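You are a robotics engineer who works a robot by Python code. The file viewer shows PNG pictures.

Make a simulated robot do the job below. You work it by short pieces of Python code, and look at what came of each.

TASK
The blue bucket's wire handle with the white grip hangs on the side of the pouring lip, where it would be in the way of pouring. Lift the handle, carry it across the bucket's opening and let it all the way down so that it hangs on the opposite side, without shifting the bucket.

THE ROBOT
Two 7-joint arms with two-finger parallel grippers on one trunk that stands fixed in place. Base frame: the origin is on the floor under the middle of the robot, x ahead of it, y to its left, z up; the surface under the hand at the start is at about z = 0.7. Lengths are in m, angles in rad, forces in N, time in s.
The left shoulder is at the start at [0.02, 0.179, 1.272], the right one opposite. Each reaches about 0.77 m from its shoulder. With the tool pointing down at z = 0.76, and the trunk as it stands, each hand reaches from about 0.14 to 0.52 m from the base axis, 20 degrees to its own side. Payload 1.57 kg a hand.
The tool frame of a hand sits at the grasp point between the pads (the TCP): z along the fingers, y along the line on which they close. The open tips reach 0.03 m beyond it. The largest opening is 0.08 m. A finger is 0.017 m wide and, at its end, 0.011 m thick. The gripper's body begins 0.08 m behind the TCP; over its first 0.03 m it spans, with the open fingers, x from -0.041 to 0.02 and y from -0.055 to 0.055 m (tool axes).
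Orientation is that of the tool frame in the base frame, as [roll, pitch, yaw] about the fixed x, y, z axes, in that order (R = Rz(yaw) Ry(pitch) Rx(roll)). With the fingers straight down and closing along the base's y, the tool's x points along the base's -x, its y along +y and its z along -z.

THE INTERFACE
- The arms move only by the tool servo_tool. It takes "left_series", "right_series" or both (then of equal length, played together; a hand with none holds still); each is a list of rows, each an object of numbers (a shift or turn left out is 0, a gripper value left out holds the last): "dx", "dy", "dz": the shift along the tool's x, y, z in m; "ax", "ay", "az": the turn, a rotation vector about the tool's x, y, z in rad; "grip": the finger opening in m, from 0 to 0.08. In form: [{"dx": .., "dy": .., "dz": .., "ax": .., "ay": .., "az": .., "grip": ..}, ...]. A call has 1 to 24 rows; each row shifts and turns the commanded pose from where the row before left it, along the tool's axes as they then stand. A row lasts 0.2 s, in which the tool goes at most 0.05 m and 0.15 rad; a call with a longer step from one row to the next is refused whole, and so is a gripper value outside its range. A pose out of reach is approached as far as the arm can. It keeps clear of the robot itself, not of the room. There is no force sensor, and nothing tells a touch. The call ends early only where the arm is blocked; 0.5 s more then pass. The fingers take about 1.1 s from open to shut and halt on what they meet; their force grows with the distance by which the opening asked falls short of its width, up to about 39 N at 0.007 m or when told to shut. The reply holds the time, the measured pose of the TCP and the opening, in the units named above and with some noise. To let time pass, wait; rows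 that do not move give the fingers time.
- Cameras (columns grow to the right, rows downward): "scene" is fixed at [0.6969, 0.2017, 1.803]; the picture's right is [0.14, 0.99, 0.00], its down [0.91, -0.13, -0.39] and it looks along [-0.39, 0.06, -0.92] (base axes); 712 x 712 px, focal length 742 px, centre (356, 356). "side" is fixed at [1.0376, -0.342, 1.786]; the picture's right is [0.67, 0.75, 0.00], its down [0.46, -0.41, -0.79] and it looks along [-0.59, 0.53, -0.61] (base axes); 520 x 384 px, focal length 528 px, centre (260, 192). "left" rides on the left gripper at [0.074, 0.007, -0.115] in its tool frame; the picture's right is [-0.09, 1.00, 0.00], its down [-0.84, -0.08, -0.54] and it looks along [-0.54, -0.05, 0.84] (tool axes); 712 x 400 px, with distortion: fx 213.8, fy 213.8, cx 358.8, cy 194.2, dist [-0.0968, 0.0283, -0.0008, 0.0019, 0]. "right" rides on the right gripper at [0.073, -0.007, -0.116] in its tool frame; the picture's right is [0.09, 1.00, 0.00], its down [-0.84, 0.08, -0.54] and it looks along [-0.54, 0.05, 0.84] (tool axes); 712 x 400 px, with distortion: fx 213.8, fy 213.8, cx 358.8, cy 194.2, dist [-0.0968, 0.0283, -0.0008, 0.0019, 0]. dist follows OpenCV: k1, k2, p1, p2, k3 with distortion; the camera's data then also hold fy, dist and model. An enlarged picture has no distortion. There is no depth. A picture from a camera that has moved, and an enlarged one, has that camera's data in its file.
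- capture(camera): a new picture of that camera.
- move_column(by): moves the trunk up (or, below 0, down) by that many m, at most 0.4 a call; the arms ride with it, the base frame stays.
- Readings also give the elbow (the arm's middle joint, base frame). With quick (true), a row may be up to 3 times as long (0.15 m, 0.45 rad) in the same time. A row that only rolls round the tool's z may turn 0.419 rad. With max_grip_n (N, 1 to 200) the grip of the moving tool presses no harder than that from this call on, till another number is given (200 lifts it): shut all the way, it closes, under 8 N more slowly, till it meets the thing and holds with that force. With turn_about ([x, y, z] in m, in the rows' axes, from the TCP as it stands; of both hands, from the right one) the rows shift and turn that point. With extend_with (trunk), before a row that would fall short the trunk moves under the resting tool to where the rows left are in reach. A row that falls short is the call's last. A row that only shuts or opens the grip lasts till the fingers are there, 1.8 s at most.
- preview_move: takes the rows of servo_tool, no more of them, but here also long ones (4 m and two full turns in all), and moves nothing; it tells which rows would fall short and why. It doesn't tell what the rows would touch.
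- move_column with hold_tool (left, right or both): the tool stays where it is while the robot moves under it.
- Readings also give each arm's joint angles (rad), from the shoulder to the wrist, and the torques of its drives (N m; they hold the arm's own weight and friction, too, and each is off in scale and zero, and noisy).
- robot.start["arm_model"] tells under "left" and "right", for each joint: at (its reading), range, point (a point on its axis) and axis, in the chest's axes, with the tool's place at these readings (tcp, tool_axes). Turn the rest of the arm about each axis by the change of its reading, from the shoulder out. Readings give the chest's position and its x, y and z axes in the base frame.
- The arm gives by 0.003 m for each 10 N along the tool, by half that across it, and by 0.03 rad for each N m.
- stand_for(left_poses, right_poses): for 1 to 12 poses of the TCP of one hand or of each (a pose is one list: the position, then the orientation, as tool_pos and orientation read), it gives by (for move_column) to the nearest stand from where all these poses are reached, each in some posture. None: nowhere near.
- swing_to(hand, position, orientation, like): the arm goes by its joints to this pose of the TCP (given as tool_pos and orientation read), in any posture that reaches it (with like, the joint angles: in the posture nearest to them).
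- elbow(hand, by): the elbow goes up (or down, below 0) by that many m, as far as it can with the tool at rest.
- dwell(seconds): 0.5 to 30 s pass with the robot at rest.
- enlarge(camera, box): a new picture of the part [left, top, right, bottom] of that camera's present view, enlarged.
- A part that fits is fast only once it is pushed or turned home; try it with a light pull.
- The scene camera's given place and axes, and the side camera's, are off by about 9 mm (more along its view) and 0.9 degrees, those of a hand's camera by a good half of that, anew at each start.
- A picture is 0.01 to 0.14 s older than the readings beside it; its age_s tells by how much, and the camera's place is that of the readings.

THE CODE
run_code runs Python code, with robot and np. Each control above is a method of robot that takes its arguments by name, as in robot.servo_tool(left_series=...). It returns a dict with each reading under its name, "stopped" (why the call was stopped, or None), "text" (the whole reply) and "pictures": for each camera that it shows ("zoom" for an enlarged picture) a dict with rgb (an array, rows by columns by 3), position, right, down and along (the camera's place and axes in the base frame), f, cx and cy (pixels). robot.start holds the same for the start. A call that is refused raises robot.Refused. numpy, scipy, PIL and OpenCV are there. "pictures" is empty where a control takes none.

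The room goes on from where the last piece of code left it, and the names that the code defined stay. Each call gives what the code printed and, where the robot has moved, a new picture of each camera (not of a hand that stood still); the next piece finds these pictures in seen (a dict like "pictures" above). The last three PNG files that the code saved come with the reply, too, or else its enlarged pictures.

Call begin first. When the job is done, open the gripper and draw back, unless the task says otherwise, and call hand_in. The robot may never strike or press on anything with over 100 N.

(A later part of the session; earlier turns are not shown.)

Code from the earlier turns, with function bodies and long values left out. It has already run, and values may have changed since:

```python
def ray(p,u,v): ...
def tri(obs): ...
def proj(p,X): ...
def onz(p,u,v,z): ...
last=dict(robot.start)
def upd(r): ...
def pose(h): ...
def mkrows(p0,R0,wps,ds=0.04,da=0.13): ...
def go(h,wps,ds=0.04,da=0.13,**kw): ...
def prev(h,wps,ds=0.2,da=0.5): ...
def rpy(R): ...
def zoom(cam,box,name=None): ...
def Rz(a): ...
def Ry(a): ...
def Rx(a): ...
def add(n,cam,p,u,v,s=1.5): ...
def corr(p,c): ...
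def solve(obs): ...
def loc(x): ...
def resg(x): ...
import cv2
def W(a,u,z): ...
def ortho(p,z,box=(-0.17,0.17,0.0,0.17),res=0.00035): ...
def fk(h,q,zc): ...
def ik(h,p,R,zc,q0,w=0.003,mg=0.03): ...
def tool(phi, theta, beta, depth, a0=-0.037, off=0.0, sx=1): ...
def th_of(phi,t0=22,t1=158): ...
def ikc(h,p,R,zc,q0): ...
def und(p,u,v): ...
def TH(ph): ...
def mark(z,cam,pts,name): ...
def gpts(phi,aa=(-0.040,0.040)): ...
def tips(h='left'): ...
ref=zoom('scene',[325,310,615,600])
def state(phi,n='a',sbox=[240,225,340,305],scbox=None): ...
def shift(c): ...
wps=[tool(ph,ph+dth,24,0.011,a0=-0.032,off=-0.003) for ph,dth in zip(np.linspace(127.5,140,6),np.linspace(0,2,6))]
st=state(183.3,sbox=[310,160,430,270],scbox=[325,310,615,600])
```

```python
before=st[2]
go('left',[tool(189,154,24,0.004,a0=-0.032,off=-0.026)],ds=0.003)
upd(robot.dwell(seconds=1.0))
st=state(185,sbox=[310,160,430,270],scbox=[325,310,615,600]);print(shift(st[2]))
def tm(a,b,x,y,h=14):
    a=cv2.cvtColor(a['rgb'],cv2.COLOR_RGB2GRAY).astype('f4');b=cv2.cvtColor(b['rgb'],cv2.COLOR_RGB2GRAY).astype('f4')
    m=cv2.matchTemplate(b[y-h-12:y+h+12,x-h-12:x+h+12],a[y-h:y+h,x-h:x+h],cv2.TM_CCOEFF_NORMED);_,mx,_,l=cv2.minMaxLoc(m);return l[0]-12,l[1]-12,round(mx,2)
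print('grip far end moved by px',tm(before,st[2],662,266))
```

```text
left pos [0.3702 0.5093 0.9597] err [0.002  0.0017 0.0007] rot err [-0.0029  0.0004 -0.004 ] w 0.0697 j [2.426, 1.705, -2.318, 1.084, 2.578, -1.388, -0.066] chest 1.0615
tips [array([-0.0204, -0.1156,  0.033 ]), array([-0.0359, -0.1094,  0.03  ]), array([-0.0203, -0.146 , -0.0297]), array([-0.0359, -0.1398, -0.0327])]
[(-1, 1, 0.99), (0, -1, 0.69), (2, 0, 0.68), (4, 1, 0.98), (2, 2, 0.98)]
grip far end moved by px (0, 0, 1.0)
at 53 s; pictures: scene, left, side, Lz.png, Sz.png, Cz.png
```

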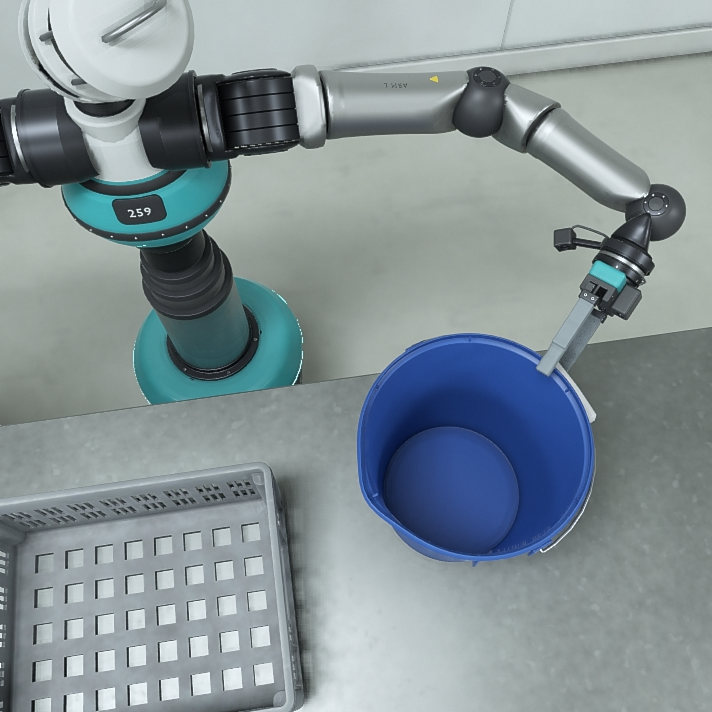

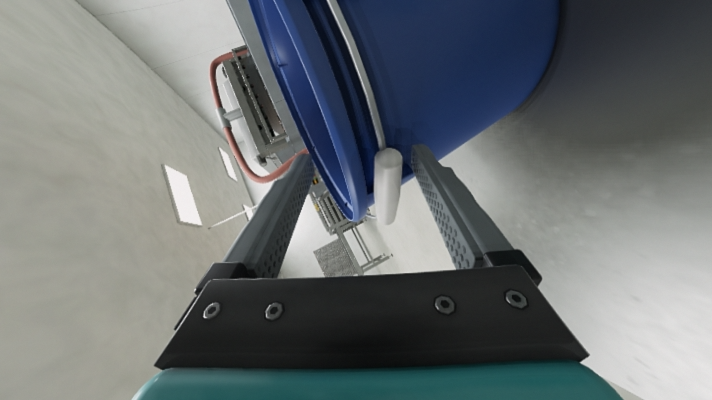

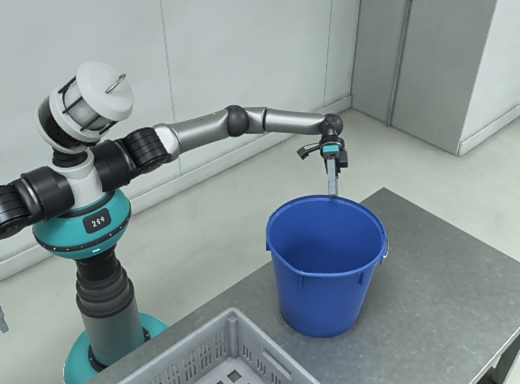

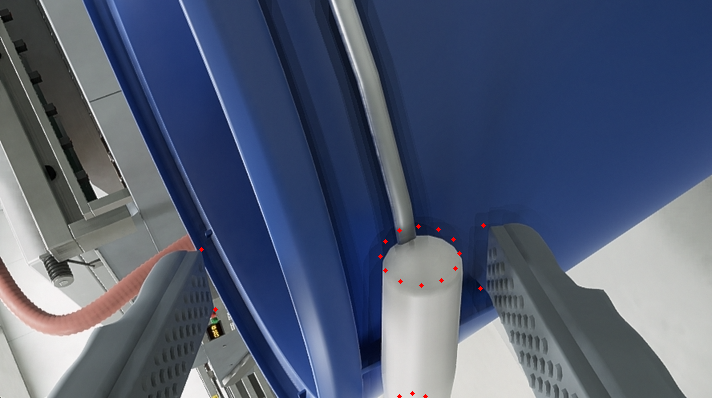

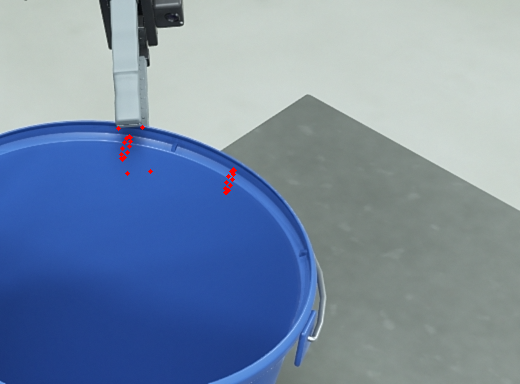

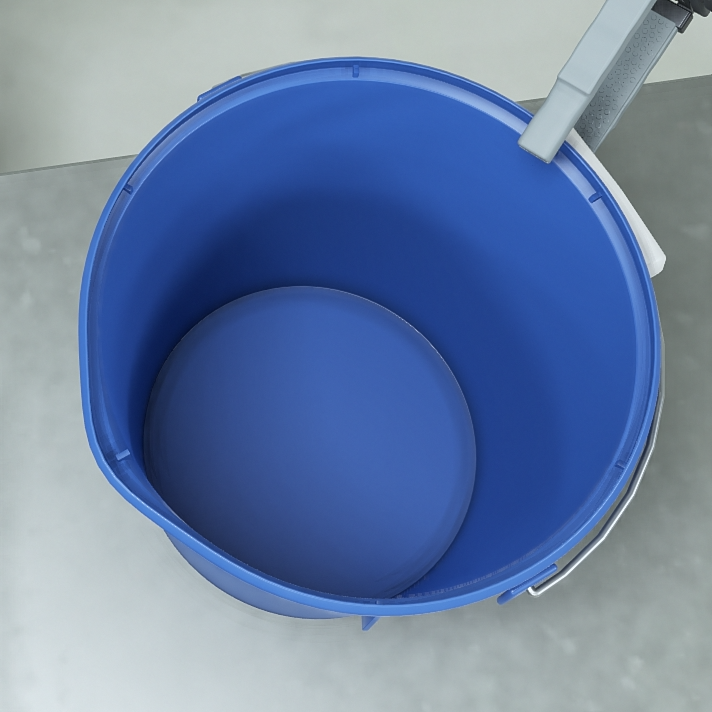

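```python
p,R=pose('left')
wps=[(p-0.02*R[:,2],R),(p-0.04*R[:,2],R)]
rest=[tool(175,148,28,-0.045,a0=-0.04,off=-0.026),tool(160,135,28,-0.06,a0=-0.05,off=-0.02)]
r=prev('left',wps+rest)
if 'every row is in reach' in r['text']:
    go('left',wps,ds=0.008)
    st=state(185,sbox=[310,160,430,270]);print(shift(st[2]),tm(before,st[2],662,266))
```

```text
4 every row is in reach
left pos [0.3428 0.5337 0.9761] err [-0.0011 -0.0009  0.0003] rot err [0. 0. 0.] w 0.0697 j [2.428, 1.71, -2.222, 0.969, 2.522, -1.534, -0.065] chest 1.0615
tips [array([-0.0378, -0.148 ,  0.0493]), array([-0.0534, -0.1419,  0.0463]), array([-0.0378, -0.1784, -0.0134]), array([-0.0533, -0.1722, -0.0164])]
[(-1, 1, 0.99), (0, -1, 0.7), (-1, 5, 0.68), (4, 1, 0.98), (2, 2, 0.98)] (0, 0, 1.0)
at 54 s; pictures: scene, left, side, Lz.png, Sz.png, Cz.png
```

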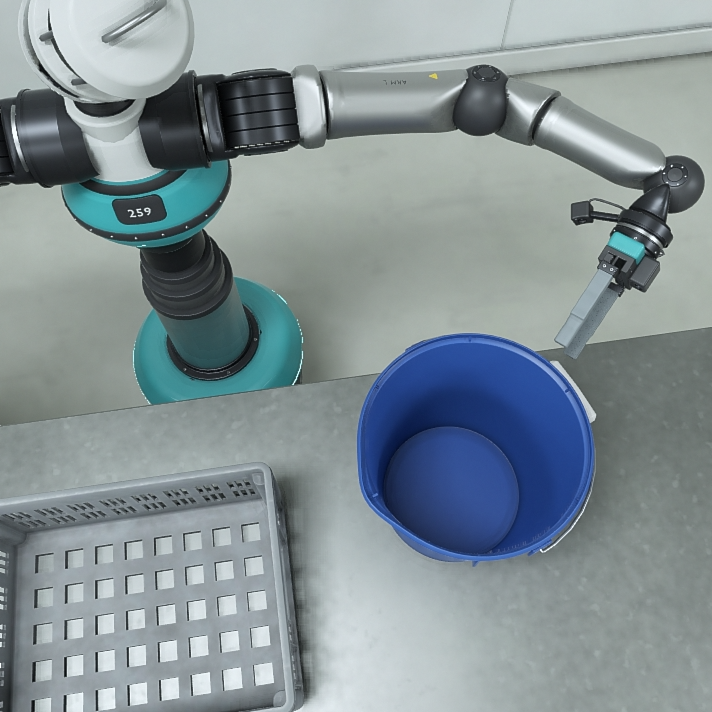

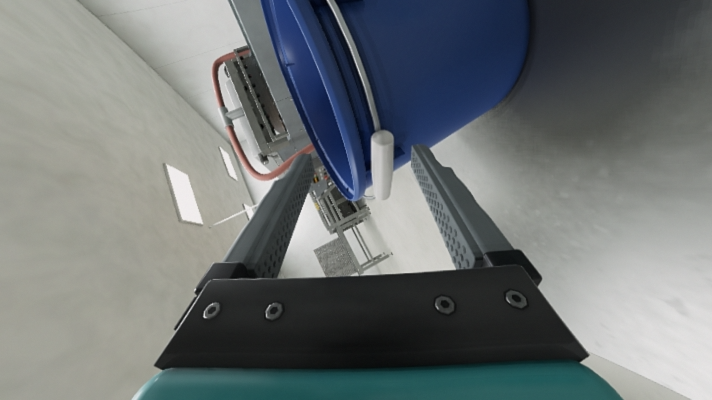

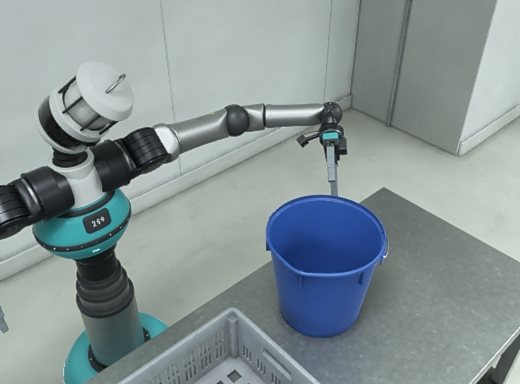

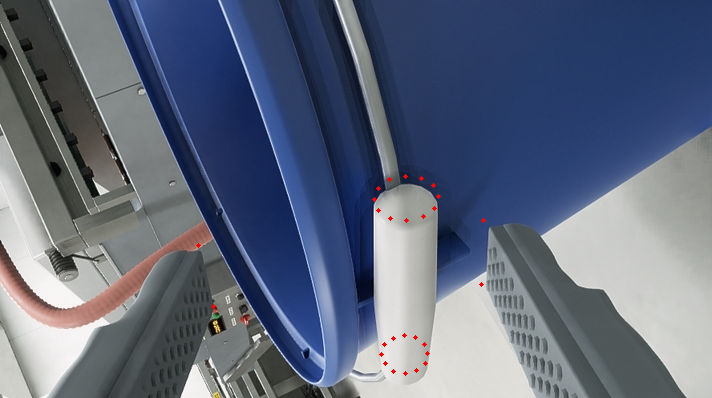

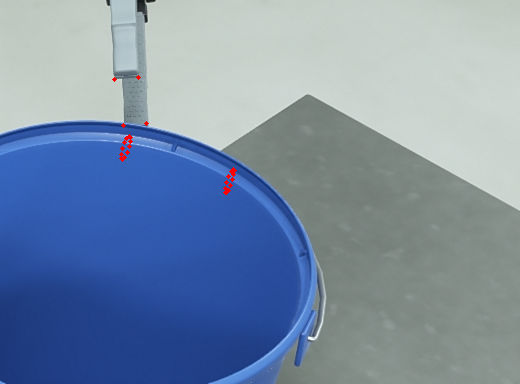

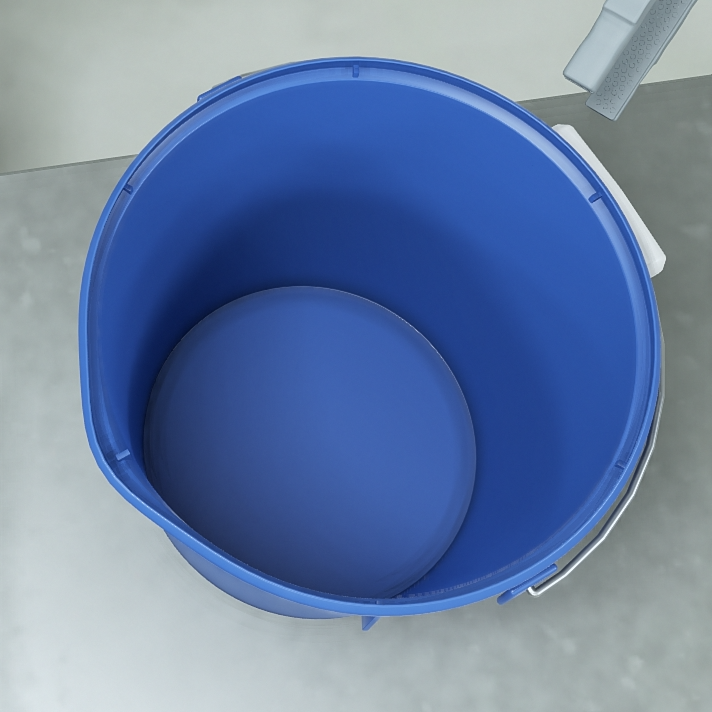

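```python
go('left',[w+(0.08,) for w in rest],ds=0.015,da=0.08)
r=upd(robot.move_column(by=0.18));print(r['stopped'],last['left_tool_pos'],last['right_tool_pos'],last['left_width'])
upd(robot.dwell(seconds=2))
fin=zoom('scene',[325,310,615,600],'final')
print('bucket px (0.5 mm each)',shift(fin),[tm(ref,fin,x,y,10) for x,y in ((128,187),(122,453),(596,199),(357,70),(618,466))],'grip',tm(before,fin,662,266))
```

```text
left pos [0.3133 0.5137 1.0658] err [ 0.0004 -0.0008 -0.0013] rot err [ 0.0092 -0.0008  0.0026] w 0.0801 j [2.407, 1.768, -1.658, 1.365, 1.979, -1.684, 0.346] chest 1.0615
None [0.3138, 0.5123, 1.2456] [0.2985, -0.3323, 1.2358] 0.0801
bucket px (0.5 mm each) [(-1, 1, 0.99), (0, -1, 0.69), (-1, 5, 0.69), (4, 1, 0.98), (2, 2, 0.98)] [(0, 3, 0.97), (3, 3, 0.95), (0, -1, 0.99), (-1, 1, 0.98), (3, -1, 0.91)] grip (0, 0, 1.0)
at 61 s; pictures: scene, right, left, side, final.png
```

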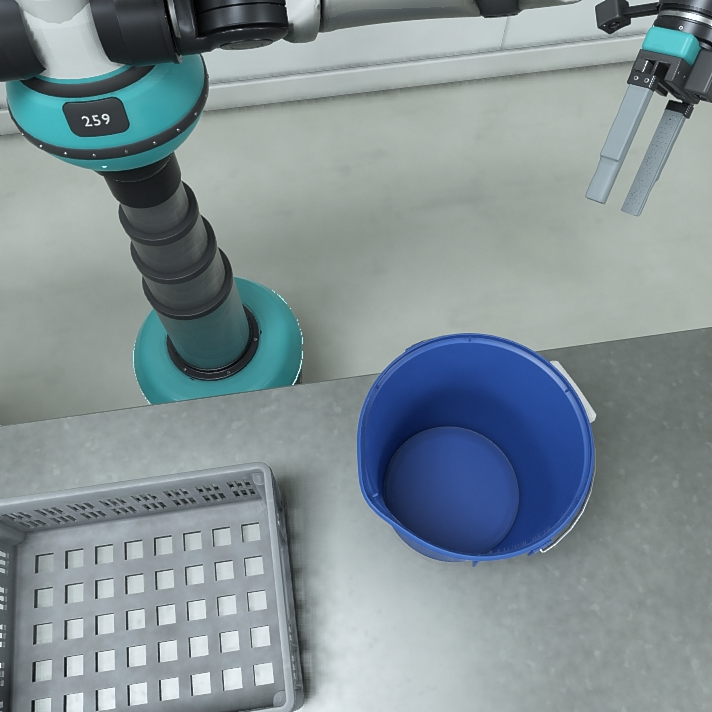

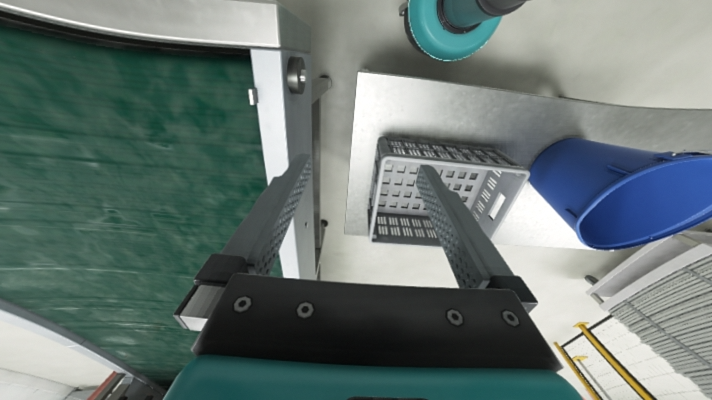

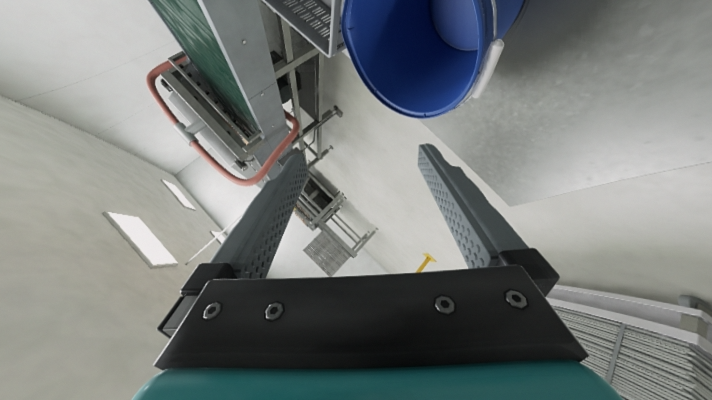

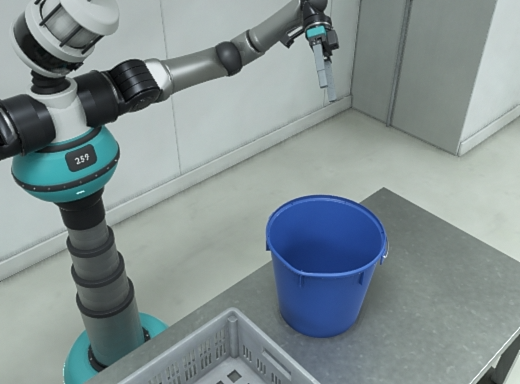

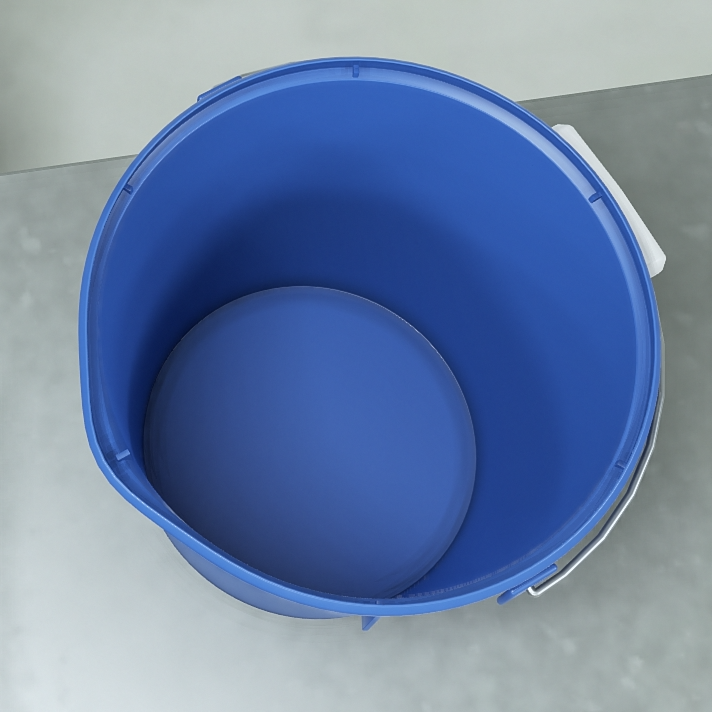

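Request:
hand_in()

```text
Handed in.
```

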